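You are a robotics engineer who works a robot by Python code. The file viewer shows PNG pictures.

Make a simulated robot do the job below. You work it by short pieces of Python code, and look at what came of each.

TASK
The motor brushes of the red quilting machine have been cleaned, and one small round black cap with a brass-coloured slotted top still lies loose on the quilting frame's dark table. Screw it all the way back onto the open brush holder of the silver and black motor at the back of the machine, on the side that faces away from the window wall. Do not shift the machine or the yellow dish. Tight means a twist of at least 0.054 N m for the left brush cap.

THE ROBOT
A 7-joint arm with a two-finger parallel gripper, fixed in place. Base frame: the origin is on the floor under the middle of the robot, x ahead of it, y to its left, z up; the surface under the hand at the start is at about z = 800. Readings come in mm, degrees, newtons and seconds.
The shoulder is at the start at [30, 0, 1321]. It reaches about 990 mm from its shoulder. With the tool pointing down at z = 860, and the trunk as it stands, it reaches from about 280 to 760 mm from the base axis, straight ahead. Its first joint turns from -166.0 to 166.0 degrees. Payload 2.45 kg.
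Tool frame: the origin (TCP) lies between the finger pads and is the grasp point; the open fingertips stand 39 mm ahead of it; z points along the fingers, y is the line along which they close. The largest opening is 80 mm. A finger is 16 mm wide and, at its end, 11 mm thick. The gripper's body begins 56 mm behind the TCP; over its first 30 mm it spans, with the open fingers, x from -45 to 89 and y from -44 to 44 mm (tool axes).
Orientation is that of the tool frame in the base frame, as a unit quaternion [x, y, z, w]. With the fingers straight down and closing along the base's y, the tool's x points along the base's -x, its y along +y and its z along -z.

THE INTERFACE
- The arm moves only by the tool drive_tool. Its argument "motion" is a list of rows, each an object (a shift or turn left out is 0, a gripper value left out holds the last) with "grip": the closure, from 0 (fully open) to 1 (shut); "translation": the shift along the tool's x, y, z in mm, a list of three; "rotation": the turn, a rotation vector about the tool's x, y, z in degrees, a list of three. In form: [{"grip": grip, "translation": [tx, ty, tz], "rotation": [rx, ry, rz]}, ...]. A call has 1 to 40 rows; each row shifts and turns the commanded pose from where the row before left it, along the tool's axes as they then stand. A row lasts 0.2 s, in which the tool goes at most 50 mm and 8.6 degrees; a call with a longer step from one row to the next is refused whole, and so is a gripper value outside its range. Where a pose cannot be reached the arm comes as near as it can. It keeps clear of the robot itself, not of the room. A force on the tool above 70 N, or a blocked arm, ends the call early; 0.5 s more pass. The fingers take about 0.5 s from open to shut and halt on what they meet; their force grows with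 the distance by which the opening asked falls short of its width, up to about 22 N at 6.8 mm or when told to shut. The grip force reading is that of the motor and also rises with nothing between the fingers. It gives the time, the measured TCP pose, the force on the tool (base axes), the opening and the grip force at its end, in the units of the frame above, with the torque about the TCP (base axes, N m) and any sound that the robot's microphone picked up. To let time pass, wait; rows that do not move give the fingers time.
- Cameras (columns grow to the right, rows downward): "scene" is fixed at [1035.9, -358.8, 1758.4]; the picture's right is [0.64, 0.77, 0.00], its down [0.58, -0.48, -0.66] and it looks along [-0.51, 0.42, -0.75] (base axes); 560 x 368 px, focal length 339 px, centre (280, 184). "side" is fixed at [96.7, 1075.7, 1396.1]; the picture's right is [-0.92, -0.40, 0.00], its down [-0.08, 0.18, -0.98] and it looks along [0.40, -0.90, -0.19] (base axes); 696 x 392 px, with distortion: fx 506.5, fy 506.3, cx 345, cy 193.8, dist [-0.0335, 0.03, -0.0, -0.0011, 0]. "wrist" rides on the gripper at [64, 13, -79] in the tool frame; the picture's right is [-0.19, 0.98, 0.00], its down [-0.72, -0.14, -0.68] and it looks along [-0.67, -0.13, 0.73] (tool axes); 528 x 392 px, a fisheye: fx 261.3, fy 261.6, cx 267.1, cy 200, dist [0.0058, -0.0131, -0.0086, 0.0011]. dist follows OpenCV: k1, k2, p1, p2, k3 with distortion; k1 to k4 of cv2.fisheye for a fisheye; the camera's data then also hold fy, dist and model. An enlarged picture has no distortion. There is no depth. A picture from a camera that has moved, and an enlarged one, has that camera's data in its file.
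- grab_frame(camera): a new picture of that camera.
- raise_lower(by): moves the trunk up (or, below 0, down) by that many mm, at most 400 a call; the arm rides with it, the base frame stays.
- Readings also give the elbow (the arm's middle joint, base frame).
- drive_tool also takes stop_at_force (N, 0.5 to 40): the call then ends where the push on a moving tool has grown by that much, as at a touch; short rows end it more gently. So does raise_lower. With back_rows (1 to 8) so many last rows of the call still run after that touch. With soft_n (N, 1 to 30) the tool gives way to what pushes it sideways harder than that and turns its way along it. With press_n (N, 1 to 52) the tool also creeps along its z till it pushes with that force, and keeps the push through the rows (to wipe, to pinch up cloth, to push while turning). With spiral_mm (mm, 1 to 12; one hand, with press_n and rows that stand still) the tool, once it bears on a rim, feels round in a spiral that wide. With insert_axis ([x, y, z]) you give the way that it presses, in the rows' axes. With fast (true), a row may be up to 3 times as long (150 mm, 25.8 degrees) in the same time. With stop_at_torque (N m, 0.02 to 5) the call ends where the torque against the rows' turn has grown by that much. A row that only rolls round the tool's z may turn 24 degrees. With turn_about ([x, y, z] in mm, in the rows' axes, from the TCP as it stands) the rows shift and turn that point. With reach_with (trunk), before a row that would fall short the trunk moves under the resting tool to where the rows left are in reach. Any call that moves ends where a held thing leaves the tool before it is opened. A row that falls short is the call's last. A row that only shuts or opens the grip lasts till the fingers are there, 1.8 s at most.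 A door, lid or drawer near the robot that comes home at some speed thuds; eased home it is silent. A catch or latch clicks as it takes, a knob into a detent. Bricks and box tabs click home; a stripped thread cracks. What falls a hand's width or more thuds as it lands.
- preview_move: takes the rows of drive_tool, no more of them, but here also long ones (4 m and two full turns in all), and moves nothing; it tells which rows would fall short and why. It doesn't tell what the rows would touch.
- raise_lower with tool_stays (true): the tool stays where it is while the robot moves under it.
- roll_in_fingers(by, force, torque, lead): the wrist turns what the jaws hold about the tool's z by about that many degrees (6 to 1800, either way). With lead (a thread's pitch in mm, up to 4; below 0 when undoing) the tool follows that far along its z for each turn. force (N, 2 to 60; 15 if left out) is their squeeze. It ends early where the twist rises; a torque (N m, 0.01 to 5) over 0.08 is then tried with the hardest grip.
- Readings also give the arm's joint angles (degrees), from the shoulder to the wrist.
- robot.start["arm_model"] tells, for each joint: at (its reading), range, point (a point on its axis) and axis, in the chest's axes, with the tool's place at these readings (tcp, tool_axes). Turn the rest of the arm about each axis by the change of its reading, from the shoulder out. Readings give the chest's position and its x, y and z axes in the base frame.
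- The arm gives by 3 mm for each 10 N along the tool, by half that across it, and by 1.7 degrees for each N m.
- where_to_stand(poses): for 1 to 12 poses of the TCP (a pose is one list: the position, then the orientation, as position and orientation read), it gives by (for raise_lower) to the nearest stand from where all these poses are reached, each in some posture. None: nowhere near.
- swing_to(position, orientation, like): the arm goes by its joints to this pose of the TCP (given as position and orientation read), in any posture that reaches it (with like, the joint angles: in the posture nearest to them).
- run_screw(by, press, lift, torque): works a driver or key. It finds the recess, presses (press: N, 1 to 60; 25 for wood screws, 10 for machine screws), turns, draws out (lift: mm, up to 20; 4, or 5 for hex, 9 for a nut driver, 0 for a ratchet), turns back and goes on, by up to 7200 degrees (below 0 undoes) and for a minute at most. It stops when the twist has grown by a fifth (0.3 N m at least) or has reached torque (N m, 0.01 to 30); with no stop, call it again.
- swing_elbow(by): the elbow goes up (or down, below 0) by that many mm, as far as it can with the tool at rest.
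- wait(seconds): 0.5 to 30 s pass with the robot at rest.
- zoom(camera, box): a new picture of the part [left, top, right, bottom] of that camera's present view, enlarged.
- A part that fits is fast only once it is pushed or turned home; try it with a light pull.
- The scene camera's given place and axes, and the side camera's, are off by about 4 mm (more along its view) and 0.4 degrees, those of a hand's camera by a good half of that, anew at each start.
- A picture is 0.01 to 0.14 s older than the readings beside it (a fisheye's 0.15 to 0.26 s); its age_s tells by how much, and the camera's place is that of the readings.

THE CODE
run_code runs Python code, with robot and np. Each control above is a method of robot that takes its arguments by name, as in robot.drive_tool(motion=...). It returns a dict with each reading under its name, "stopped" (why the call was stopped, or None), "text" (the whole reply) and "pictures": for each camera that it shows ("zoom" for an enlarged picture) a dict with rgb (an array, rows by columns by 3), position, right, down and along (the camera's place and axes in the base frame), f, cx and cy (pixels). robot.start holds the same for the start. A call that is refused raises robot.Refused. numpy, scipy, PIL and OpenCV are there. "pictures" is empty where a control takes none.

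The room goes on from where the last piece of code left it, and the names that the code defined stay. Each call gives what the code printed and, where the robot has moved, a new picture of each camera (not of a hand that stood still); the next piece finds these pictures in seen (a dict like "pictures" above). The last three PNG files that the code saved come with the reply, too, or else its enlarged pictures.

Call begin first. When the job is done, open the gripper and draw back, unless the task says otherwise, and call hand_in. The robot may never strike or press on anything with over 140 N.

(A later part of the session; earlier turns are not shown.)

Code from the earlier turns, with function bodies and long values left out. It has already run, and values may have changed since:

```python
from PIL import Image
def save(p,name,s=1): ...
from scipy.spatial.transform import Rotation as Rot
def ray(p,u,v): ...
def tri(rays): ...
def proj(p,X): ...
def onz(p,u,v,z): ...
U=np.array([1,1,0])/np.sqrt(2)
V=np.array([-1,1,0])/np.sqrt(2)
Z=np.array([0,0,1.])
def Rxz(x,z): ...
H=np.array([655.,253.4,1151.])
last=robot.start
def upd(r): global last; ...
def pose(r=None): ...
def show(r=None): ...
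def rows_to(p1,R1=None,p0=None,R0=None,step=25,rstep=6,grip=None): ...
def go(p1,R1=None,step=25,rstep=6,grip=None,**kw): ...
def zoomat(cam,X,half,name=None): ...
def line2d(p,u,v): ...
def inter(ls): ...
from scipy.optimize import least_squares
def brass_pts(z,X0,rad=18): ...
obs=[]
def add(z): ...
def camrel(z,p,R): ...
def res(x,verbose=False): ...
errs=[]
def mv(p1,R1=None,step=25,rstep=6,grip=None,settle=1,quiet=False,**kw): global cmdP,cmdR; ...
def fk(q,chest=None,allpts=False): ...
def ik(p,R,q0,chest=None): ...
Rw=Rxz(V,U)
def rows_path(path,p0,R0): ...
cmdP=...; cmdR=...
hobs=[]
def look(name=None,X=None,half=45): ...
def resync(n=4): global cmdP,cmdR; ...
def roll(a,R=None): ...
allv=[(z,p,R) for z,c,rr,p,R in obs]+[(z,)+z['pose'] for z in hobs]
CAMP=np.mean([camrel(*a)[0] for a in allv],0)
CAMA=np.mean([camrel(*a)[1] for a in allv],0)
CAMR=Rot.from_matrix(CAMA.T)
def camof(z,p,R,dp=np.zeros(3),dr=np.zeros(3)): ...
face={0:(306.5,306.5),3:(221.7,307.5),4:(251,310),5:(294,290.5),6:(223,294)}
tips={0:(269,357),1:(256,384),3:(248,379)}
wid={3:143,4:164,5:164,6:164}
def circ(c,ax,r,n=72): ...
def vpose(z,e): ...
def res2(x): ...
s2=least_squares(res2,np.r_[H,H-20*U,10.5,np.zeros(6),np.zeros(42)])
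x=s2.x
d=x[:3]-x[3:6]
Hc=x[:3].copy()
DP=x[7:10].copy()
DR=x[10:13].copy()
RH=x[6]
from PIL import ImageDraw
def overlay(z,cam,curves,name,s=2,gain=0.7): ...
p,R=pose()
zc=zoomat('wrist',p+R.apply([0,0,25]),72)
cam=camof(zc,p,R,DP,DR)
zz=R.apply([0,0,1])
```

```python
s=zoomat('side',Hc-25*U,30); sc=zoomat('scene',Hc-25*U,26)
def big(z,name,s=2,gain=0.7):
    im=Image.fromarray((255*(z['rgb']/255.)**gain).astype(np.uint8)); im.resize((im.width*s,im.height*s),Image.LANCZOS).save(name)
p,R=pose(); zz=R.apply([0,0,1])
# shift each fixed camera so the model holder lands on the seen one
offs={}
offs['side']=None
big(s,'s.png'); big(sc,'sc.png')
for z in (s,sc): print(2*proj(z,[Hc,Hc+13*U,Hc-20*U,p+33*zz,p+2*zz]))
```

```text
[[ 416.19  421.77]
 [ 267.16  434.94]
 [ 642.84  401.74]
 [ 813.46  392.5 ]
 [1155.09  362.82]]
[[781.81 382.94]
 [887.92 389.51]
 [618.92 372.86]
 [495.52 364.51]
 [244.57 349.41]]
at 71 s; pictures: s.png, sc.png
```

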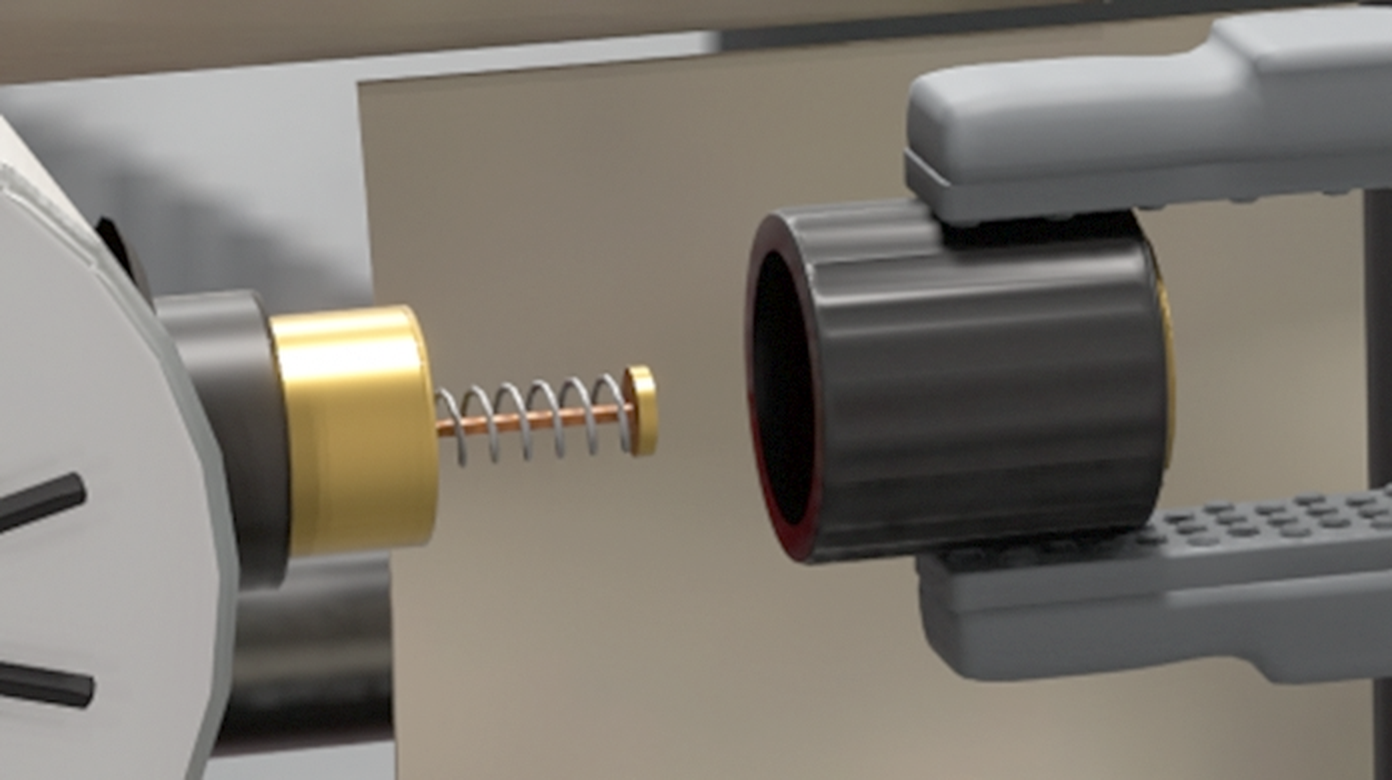

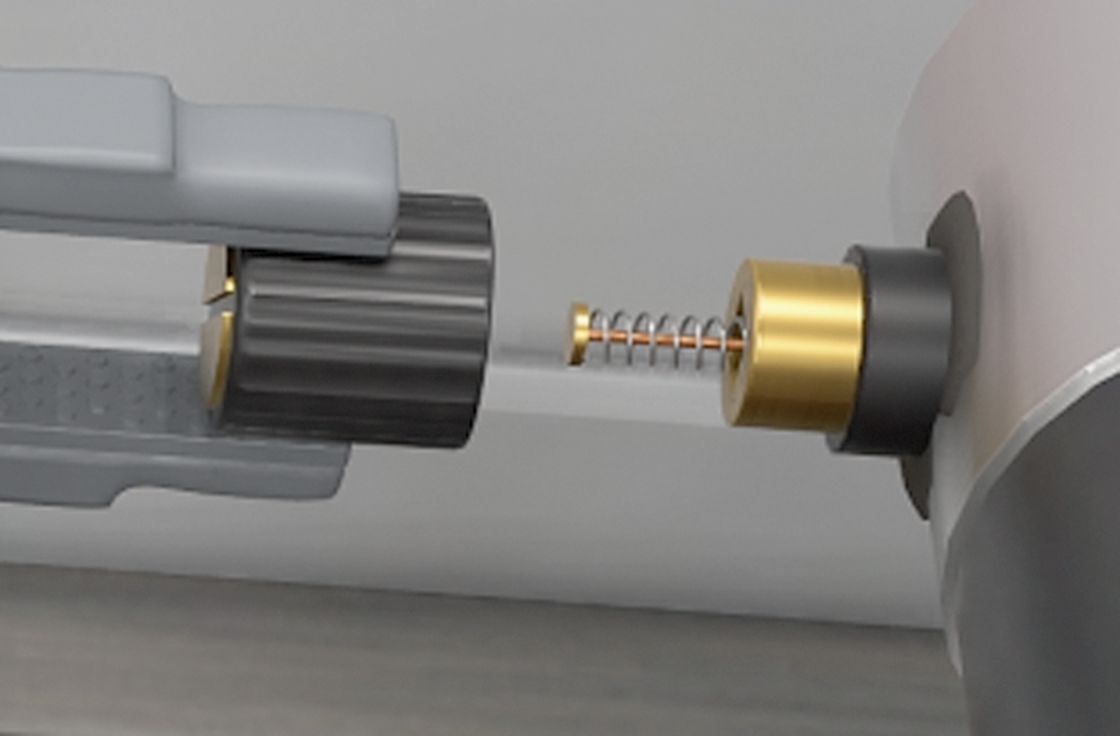

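```python
Hfix,_=tri([ray(s,412/2,425.5/2),ray(sc,742/2,342.5/2)]); print(Hfix,Hc-Hfix)
Xh=np.array([634,88,1164.])
a=zoomat('side',Xh,58,'a.png'); b=zoomat('scene',Xh,46,'b.png')
c=zoomat('side',Hc+165*U,30); big(c,'c.png')
print(2*proj(c,[Hc+k*U for k in (130,140,150,160,170,180,190)]))
```

```text
[ 655.93  254.25 1150.94] [ 5.12 -2.9  -0.89]
[[1160.85  362.47]
 [1034.09  373.68]
 [ 906.4   384.97]
 [ 777.75  396.34]
 [ 648.15  407.8 ]
 [ 517.57  419.34]
 [ 386.01  430.97]]
at 71 s; pictures: a.png, b.png, c.png
```

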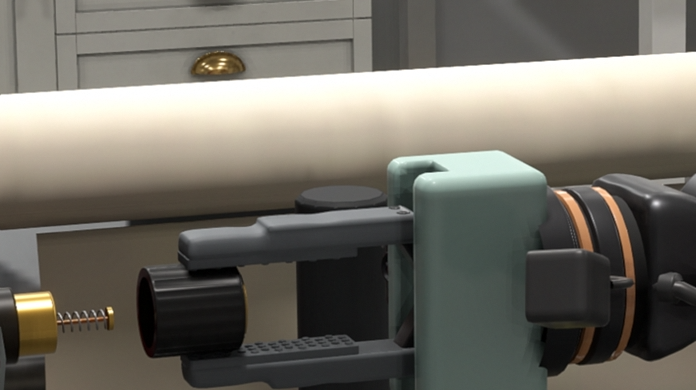

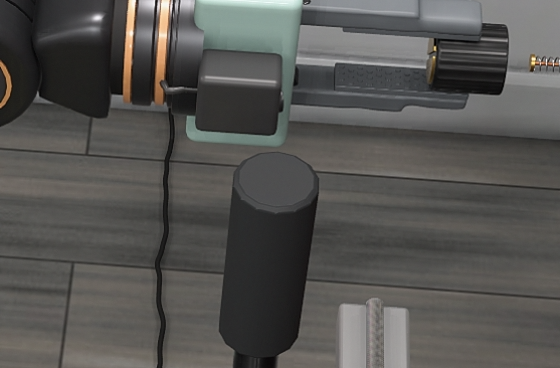

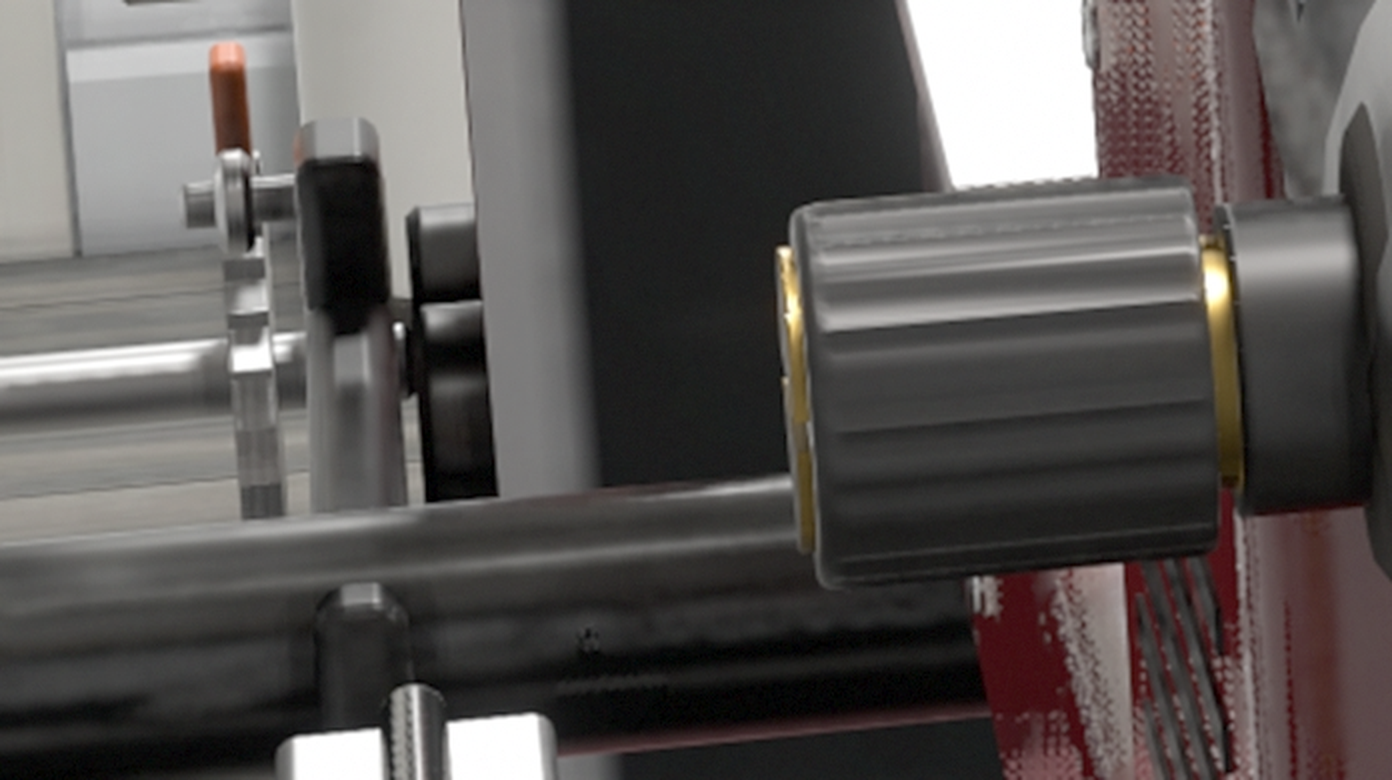

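```python
Xh,e=tri([ray(a,342,194),ray(b,276,179)]); print(Xh,e,(Xh-Hfix)@U,(Xh-Hfix)@V,(Xh-Hfix)[2])
A0=Hc+np.array([0,0,-0.5])
for ang in (-70,130):
    print(ang,robot.preview_move(motion=rows_to(A0-30*U,roll(ang),cmdP,cmdR,rstep=8))['text'])
mv(A0-60*U,roll(-70),step=5,rstep=8); r=upd(robot.wait(seconds=0.6)); print(r['text'])
boxS=None
def pair(tag='',X=None):
    X=Hc-15*U if X is None else X
    s=zoomat('side',X,30); sc=zoomat('scene',X,26); big(s,f's{tag}.png'); big(sc,f'sc{tag}.png'); return s,sc
s,sc=pair()
for z in (s,sc): print(2*proj(z,[Hfix,Hfix-26*U]))
```

```text
[ 633.76   89.03 1166.43] [3.4468526829452517, 3.4468526829452353] -132.50970303307489 -101.15604982358599 15.49351124238433
-70 every row is in reach
130 every row is in reach
err [-0.32  0.67 -1.05  0.02 -0.04 -0.17] F [0.2, 0.1, 0.0] q [1.8, 40.0, 12.1, 121.4, 140.3, 70.3, -154.0]
time_s: 74.1
position: [618.3, 209.6, 1148.5]
orientation: [-0.151, 0.69, 0.38, 0.597]
wrist_force: [-0.1, -0.1, 0.6]
mean force: [0.14, -0.07, 0.02]
moment: [0.02, -0.03, 0.0]
gripper_width: 30.7
finger_force: 21.5
joint angles: [1.8, 40.0, 12.1, 121.5, 140.3, 70.3, -153.9]
elbow: [321.5, -0.1, 1486.2]
trunk travel left (down, up): [-230.0, 310.0]
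chest position: [0.7, -1.0, 1200.3]
chest axes: [[1.0, 0.0, -0.0003], [0.0, 1.0, -0.0001], [0.0003, 0.0001, 1.0]]
[[561.16 425.01]
 [856.3  398.87]]
[[680.99 346.31]
 [470.09 333.33]]
at 74 s; pictures: scene, wrist, side, s.png, sc.png
```

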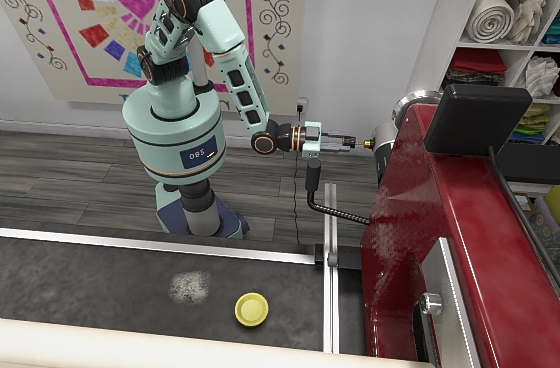

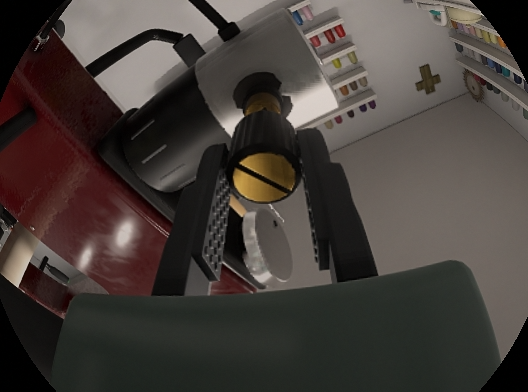

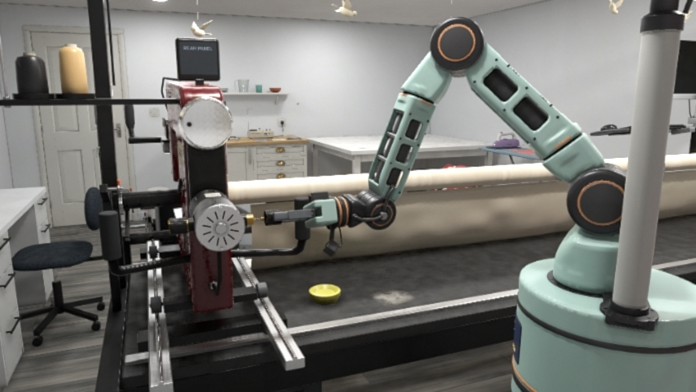

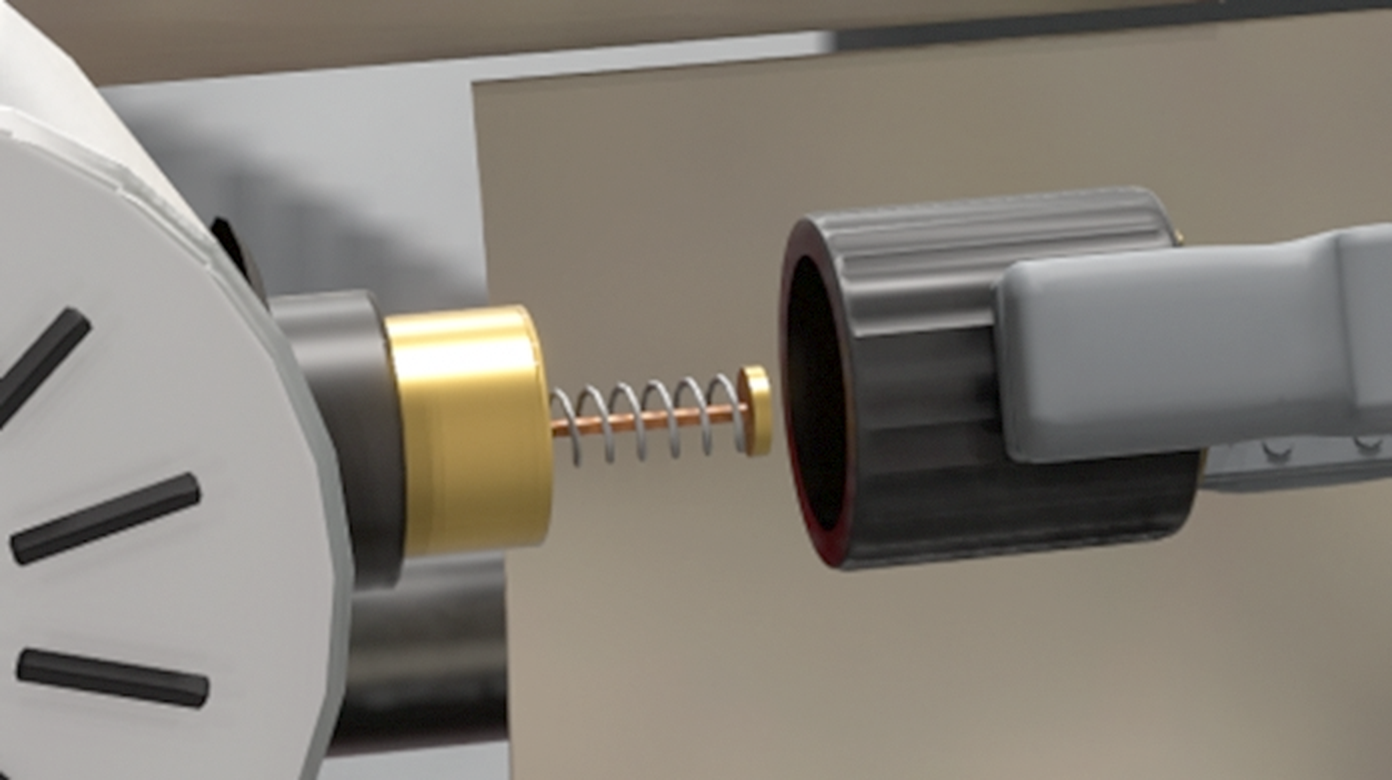

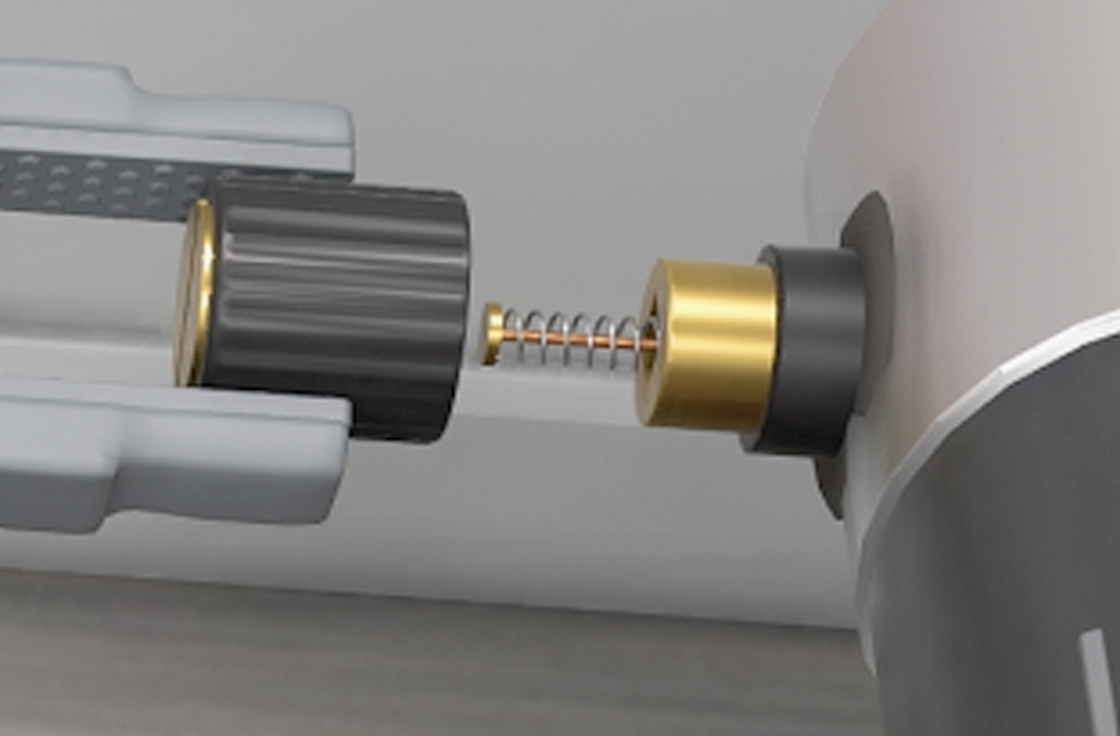

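```python
from scipy.ndimage import map_coordinates, gaussian_filter
def edges(z,Xa,r0,span=3.5):
    # offset (mm) of the outline's middle from the point Xa, across U, as the camera sees it
    d=Xa-z['position']; d/=np.linalg.norm(d); n=np.cross(d,U); n/=np.linalg.norm(n)
    if n[2]<0:n=-n
    im=z['rgb'].astype(float); out=[]
    for sg in (1,-1):
        t=np.linspace(r0-span,r0+span,141); prof=0
        for du in np.linspace(-1,1,5):
            uv=proj(z,Xa+du*U+sg*t[:,None]*n)
            prof=prof+np.stack([map_coordinates(im[...,k],[uv[:,1],uv[:,0]],order=1) for k in range(3)],1)
        g=np.linalg.norm(np.gradient(gaussian_filter(prof,(2,0)),axis=0),axis=1)
        from scipy.signal import find_peaks
        pk,_=find_peaks(g,height=g.max()*0.45)
        out.append(t[pk[-1]] if len(pk) else np.nan)
    return (out[0]-out[1])/2,(out[0]+out[1])/2,n
ref=[edges(z,Hfix+5*U,10.5,2.5) for z in (s,sc)]; print(ref)
ref=[(r_[0],r_[1],r_[2]) for r_ in ref]
def capoff(s,sc,u):
    m=[edges(z,Hfix+u*U,15.5) for z in (s,sc)]
    A=np.array([[k[2]@V,k[2][2]] for k in m]); b=np.array([m[i][0]-ref[i][0] for i in range(2)])
    return np.linalg.solve(A,b),[round(k[1],2) for k in m]
meas=[(-70,capoff(s,sc,-31)[0])]; print(capoff(s,sc,-31))
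for ang in (-20,30,80,130,30,-70):
    mv(A0-60*U,roll(ang),step=5,rstep=8,quiet=True); upd(robot.wait(seconds=0.5))
    s=zoomat('side',Hc-15*U,30); sc=zoomat('scene',Hc-15*U,26)
    o=capoff(s,sc,-31); meas.append((ang,o[0])); e=errs[-1]; print(ang,o,np.array([e[:3]@U,e[:3]@V,e[2]]),e[3:],last['joint angles'])
    if ang==130: save(robot.grab_frame(camera='scene')['pictures']['scene'],'r130.png',2); big(s,'s130.png')
```

```text
[(np.float64(0.26785714285714235), np.float64(10.446428571428571), array([ 0.17, -0.17,  0.97])), (np.float64(0.2142857142857144), np.float64(10.285714285714285), array([-0.46,  0.46,  0.76]))]
(array([1.4 , 0.82]), [np.float64(15.62), np.float64(15.75)])
-20 (array([ 0.46, -0.19]), [np.float64(15.78), np.float64(15.77)]) [ 0.1   0.7  -1.25] [-0.27 -0.1  -0.23] [11.7, 42.1, 24.0, 121.6, 139.2, 65.5, -110.5]
30 (array([ 0.24, -0.89]), [np.float64(15.75), np.float64(15.65)]) [ 0.53  0.42 -1.55] [-0.14  0.07 -0.25] [21.9, 46.4, 36.7, 121.5, 138.5, 59.6, -67.8]
80 (array([ 1.61, -2.01]), [np.float64(15.82), np.float64(15.65)]) [ 0.03  0.63 -1.35] [-0.17 -0.05  0.08] [32.3, 53.8, 50.4, 121.4, 138.4, 51.7, -28.1]
130 (array([ 2.04, -2.11]), [np.float64(15.78), np.float64(15.7)]) [-0.46  0.42 -1.65] [-0.04 -0.09 -0.06] [41.1, 66.0, 63.9, 121.4, 141.8, 42.1, 5.8]
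30 (array([ 0.19, -0.85]), [np.float64(15.75), np.float64(15.65)]) [-0.6   1.13  0.45] [-0.27  0.19  0.07] [21.4, 45.8, 36.0, 121.4, 138.2, 59.5, -66.9]
-70 (array([ 0.9 , -0.46]), [np.float64(15.65), np.float64(15.75)]) [ 0.81 -0.15  0.25] [ 0.02 -0.24 -0.11] [1.6, 40.1, 11.8, 121.4, 140.4, 70.5, -154.0]
at 92 s; pictures: scene, wrist, side, r130.png, s130.png
```

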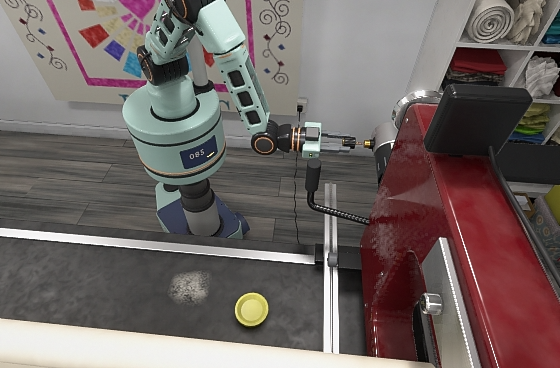

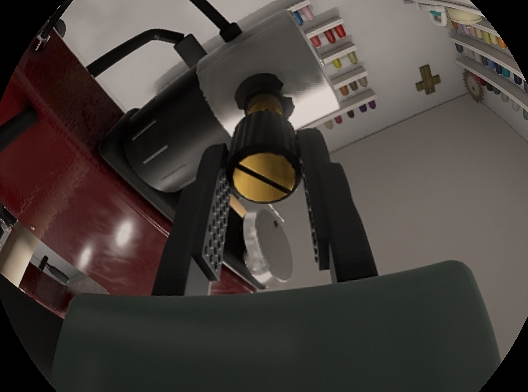

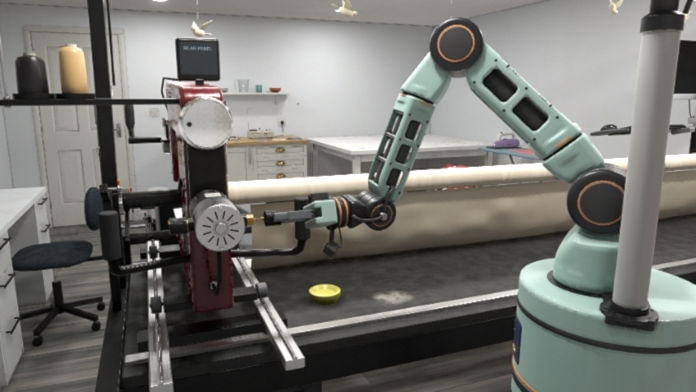

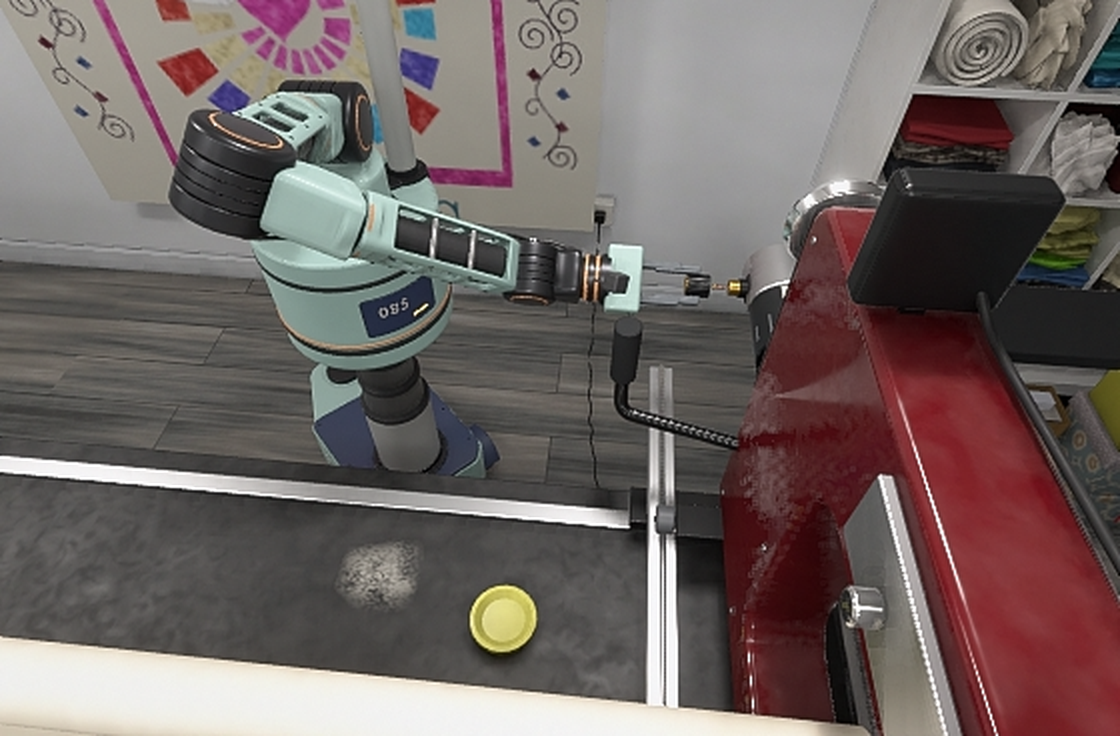

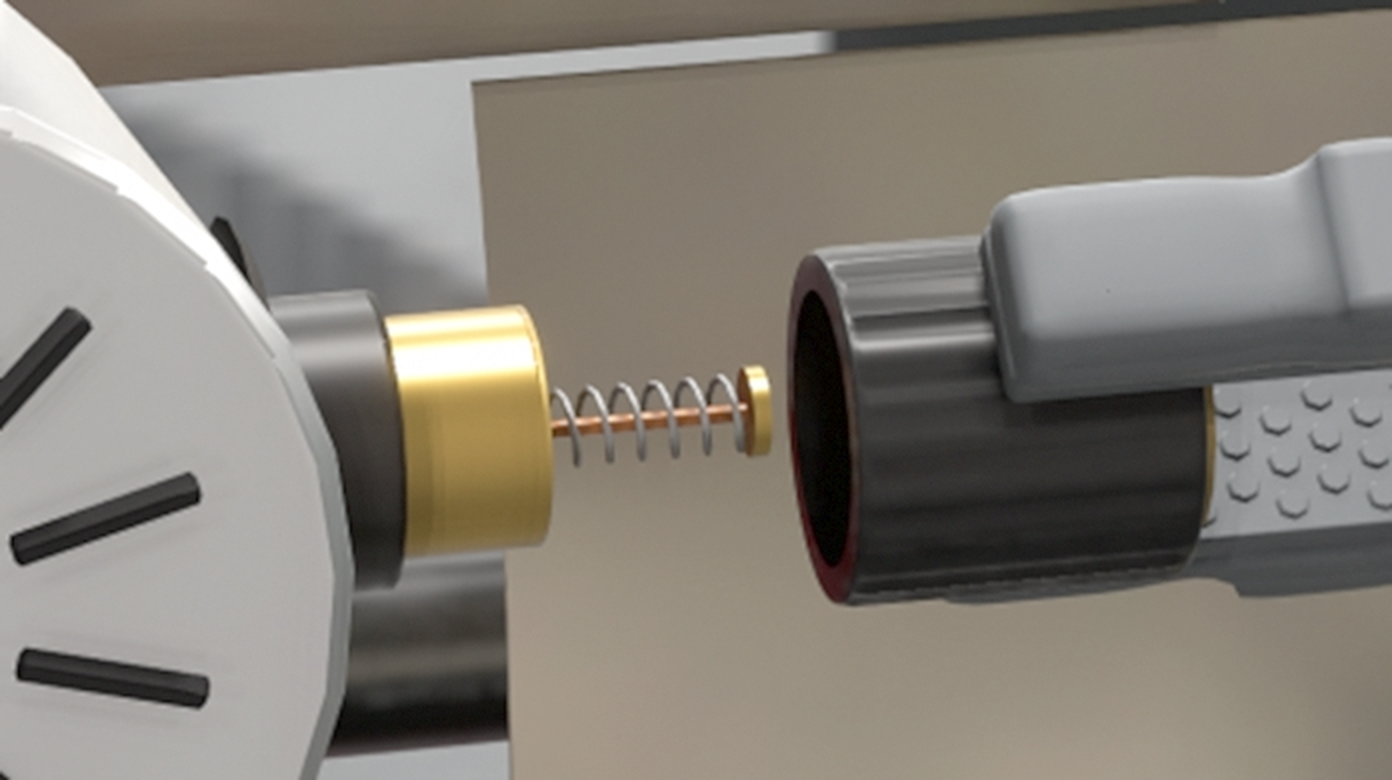

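```python
A=[];bb=[]
for ang,o in meas:
    c_,s_=np.cos(np.radians(ang)),np.sin(np.radians(ang)); A+=[[1,0,c_,-s_],[0,1,s_,c_]]; bb+=list(o)
fit=np.linalg.lstsq(np.array(A),np.array(bb),rcond=None)[0]; print(fit,np.array(A)@fit-bb)
A1=A0-fit[0]*V-fit[1]*Z; ecc=np.array([fit[2],fit[3],0])
def tcp(u,ang): # u: cap mouth past the holder's face
    return A1+(u-34.7)*U-roll(ang).apply(ecc)
def uvz(v): v=np.array(v,float); return np.array([v@U,v@V,v[2]])
def force(t=1.0):
    r=upd(robot.wait(seconds=t)); p,R=pose()
    print('u',round((p-A1)@U+34.7,1),'Fuvz',uvz(r['mean force']),'Muvz',uvz(r['moment']).round(3).tolist(),'w',r['gripper_width'], [l for l in r['text'].split('\n') if 'sound' in l or 'hear' in l]); return r
force()
for u in (-12,-6,-2):
    mv(tcp(u,-70),roll(-70),step=3,stop_at_force=6); force()
s,sc=pair(X=Hc-5*U); print(capoff(s,sc,-7))
```

```text
[ 1.46 -0.82 -1.14  0.22] [-0.12 -0.49  0.01 -0.03  0.13 -0.31 -0.57  0.11 -0.01  0.28  0.18 -0.35
  0.38  0.79]
u -24.4 Fuvz [ 0.41 -0.24 -0.3 ] Muvz [-0.007, 0.007, -0.04] w 30.7 []
err [-0.93 -0.03  0.38  0.1  -0.03 -0.1 ] F [0.3, 0.6, 0.5] q [0.8, 40.8, 12.0, 119.4, 141.0, 69.3, -153.6]
u -12.8 Fuvz [ 0.03  0.1  -0.24] Muvz [0.035, -0.007, 0.0] w 30.7 []
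err [-1.47 -0.07 -0.62  0.1  -0.03 -0.1 ] F [0.3, -0.1, -1.0] q [0.4, 41.1, 12.1, 118.6, 141.3, 68.7, -153.5]
u -7.0 Fuvz [ 0.12 -0.19  0.06] Muvz [-0.021, -0.021, 0.0] w 30.7 []
err [-0.7   0.6  -1.02  0.02 -0.04 -0.17] F [0.0, -0.4, -0.1] q [0.1, 41.4, 12.2, 117.9, 141.5, 68.4, -153.4]
u -1.9 Fuvz [ 0.09  0.12 -0.4 ] Muvz [-0.021, 0.007, -0.02] w 30.7 []
(array([-0.81,  0.19]), [np.float64(15.75), np.float64(15.73)])
at 99 s; pictures: scene, wrist, side, s.png, sc.png
```

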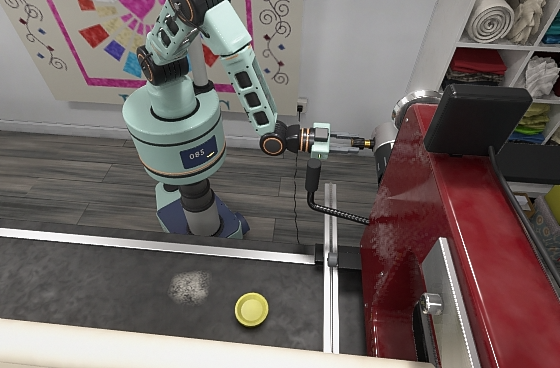

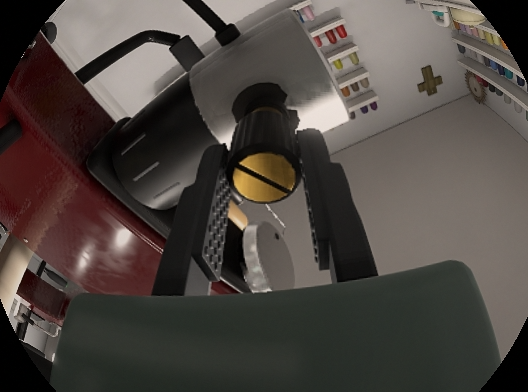

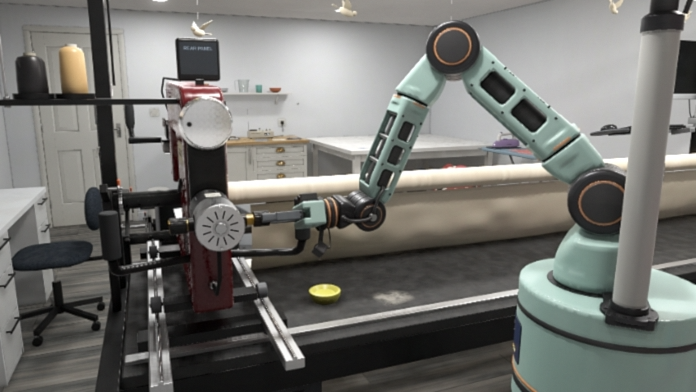

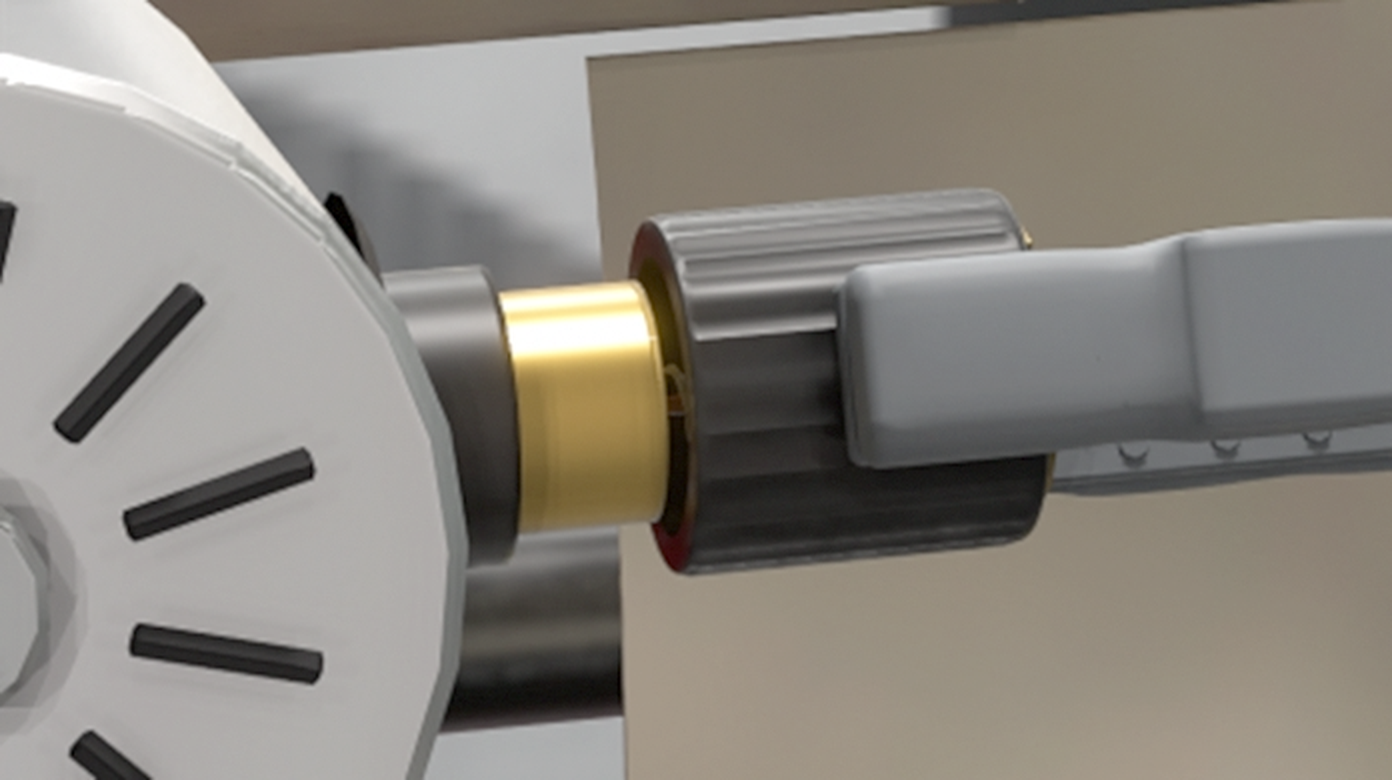

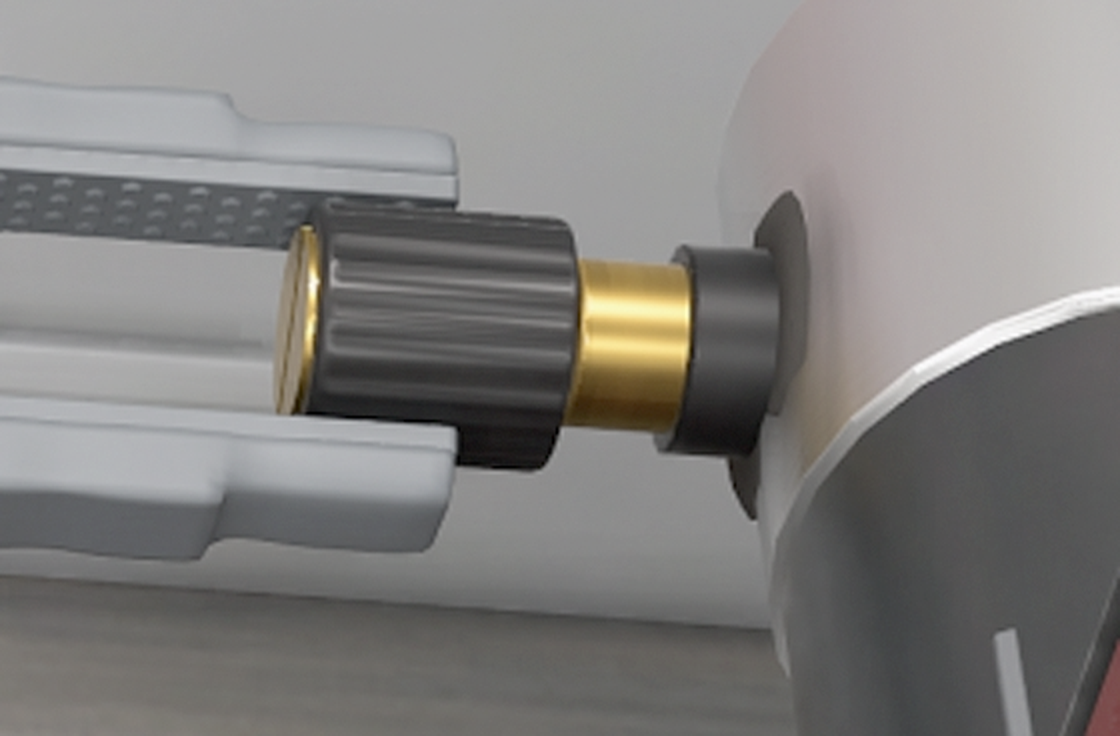

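```python
A1=A1+0.6*V-0.1*Z
for u in (-2,0,2,4,6,8,10):
    r=mv(tcp(u,-70),roll(-70),step=1,stop_at_force=6,quiet=True); print('cmd',u,end=' '); r2=force()
    if r['stopped'] or uvz(r2['mean force'])[0]<-4.5: break
s,sc=pair(X=Hc-5*U); print(capoff(s,sc,u-5))
```

```text
cmd -2 u -2.1 Fuvz [-0.11  0.11 -0.04] Muvz [0.021, -0.007, 0.0] w 30.7 []
cmd 0 u 0.3 Fuvz [-0.1  -0.42 -0.19] Muvz [0.021, -0.021, 0.04] w 30.7 []
cmd 2 u 3.0 Fuvz [-0.13 -0.01  0.2 ] Muvz [0.007, 0.007, 0.0] w 30.7 []
cmd 4 u 4.7 Fuvz [-0.07  0.38  0.17] Muvz [0.0, 0.0, 0.02] w 30.7 []
cmd 6 u 6.4 Fuvz [-0.32 -0.11 -0.18] Muvz [0.028, 0.0, -0.01] w 30.7 []
cmd 8 u 8.6 Fuvz [-0.54  0.55  1.9 ] Muvz [0.021, 0.021, -0.02] w 30.7 []
cmd 10 u 8.7 Fuvz [-4.79  0.78  2.27] Muvz [-0.007, 0.007, -0.06] w 30.7 []
(array([ 0.39, -0.13]), [np.float64(15.5), np.float64(15.48)])
at 113 s; pictures: scene, wrist, side, s.png, sc.png
```

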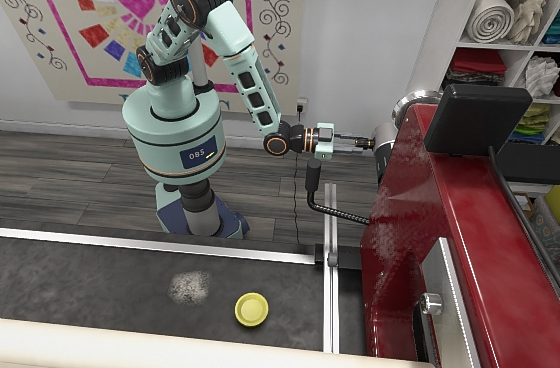

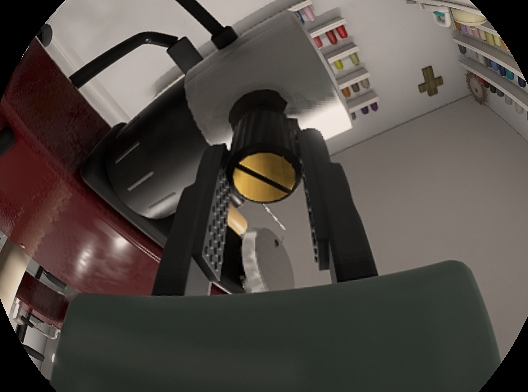

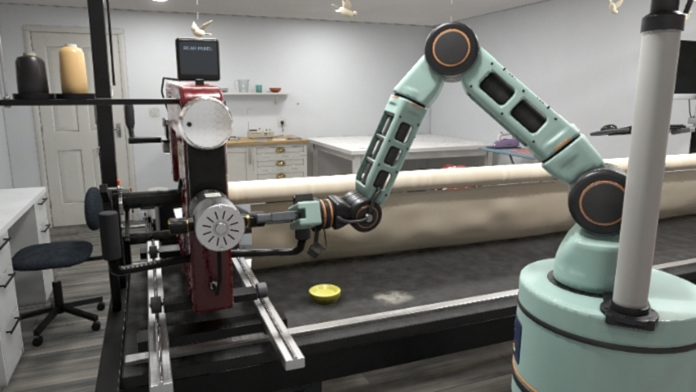

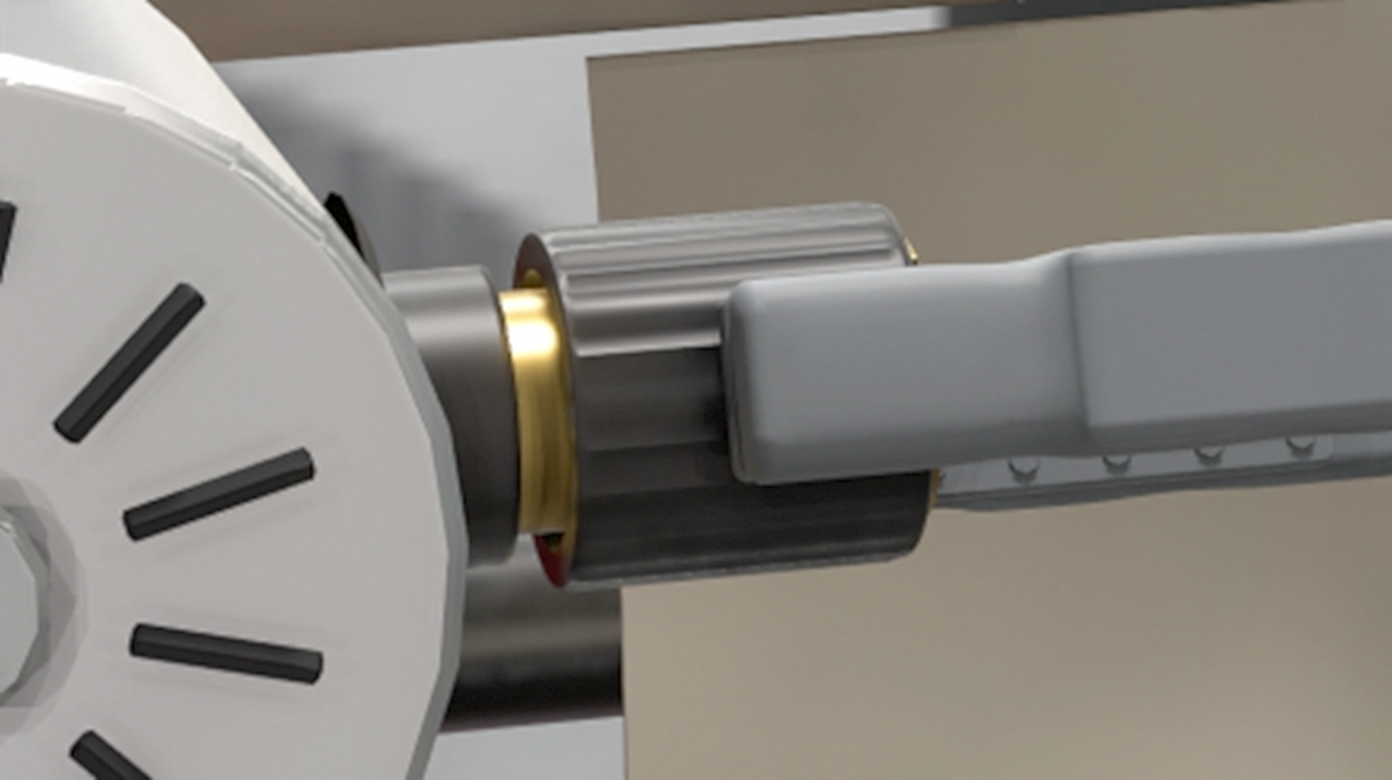

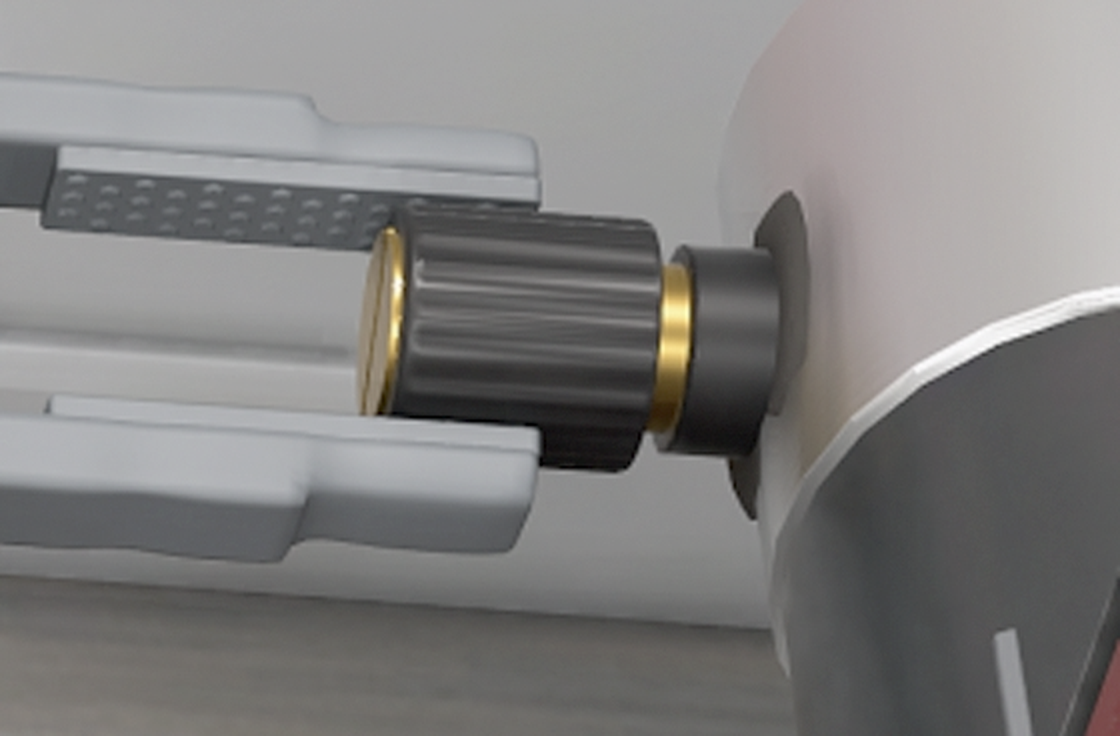

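```python
A1=A1+0.1*V+0.3*Z
def torque(n=6):
    M=[];F=[]
    for i in range(n):
        r=upd(robot.wait(seconds=0.5)); M.append(uvz(r['moment']));F.append(uvz(r['mean force']))
    return np.mean(F,0),np.mean(M,0)
def curang():
    x=pose()[1].apply([1,0,0]); return np.degrees(np.arctan2(x[2],x@V))
def extra(r):
    known=('time_s','position','orientation','wrist_force','mean force','moment','gripper_width','finger_force','joint','elbow','trunk','chest')
    return [l for l in r['text'].split('\n') if not l.startswith(known)]
ucmd=10
for ang in range(-50,131,20):
    r=mv(tcp(ucmd,ang),roll(ang),step=1,rstep=4,stop_at_torque=0.1,quiet=True)
    F,M=torque(3); print(ang,round(curang(),1),'u',round((pose()[0]-A1)@U+34.7,1),'F',F,'M',M.round(3).tolist(),extra(r))
    if r['stopped'] or np.abs(F[1:]).max()>9 or M[0]<-0.09: break
    if F[0]>-3.5: ucmd+=0.4
s,sc=pair(X=Hc-5*U); print(ucmd,capoff(s,sc,4))
```

```text
-50 -50.0 u 8.7 F [-4.58  1.37  0.09] M [0.002, -0.016, 0.02] []
-30 -30.1 u 9.0 F [-4.62  1.56  2.46] M [-0.012, -0.068, 0.037] []
-10 -10.2 u 9.1 F [-4.53  1.21  1.63] M [-0.028, -0.005, 0.033] []
10 9.9 u 8.7 F [-4.5   0.75  1.06] M [-0.019, 0.047, 0.01] []
30 29.8 u 8.7 F [-4.53  1.32  1.73] M [-0.005, 0.071, 0.06] []
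50 49.8 u 9.3 F [-3.07  0.4   0.35] M [-0.005, 0.005, 0.02] []
70 69.9 u 9.4 F [-5.09  0.47 -0.5 ] M [-0.009, 0.061, 0.02] []
90 89.5 u 8.9 F [-5.13  2.52 -0.87] M [-0.009, -0.038, 0.063] []
110 109.7 u 9.0 F [-3.08  1.58 -0.77] M [0.012, -0.035, 0.207] []
130 129.7 u 9.3 F [-5.08  1.33  1.44] M [0.019, -0.024, 0.217] []
10.8 (array([0.1 , 0.06]), [np.float64(15.7), np.float64(15.78)])
at 144 s; pictures: scene, wrist, side, s.png, sc.png
```

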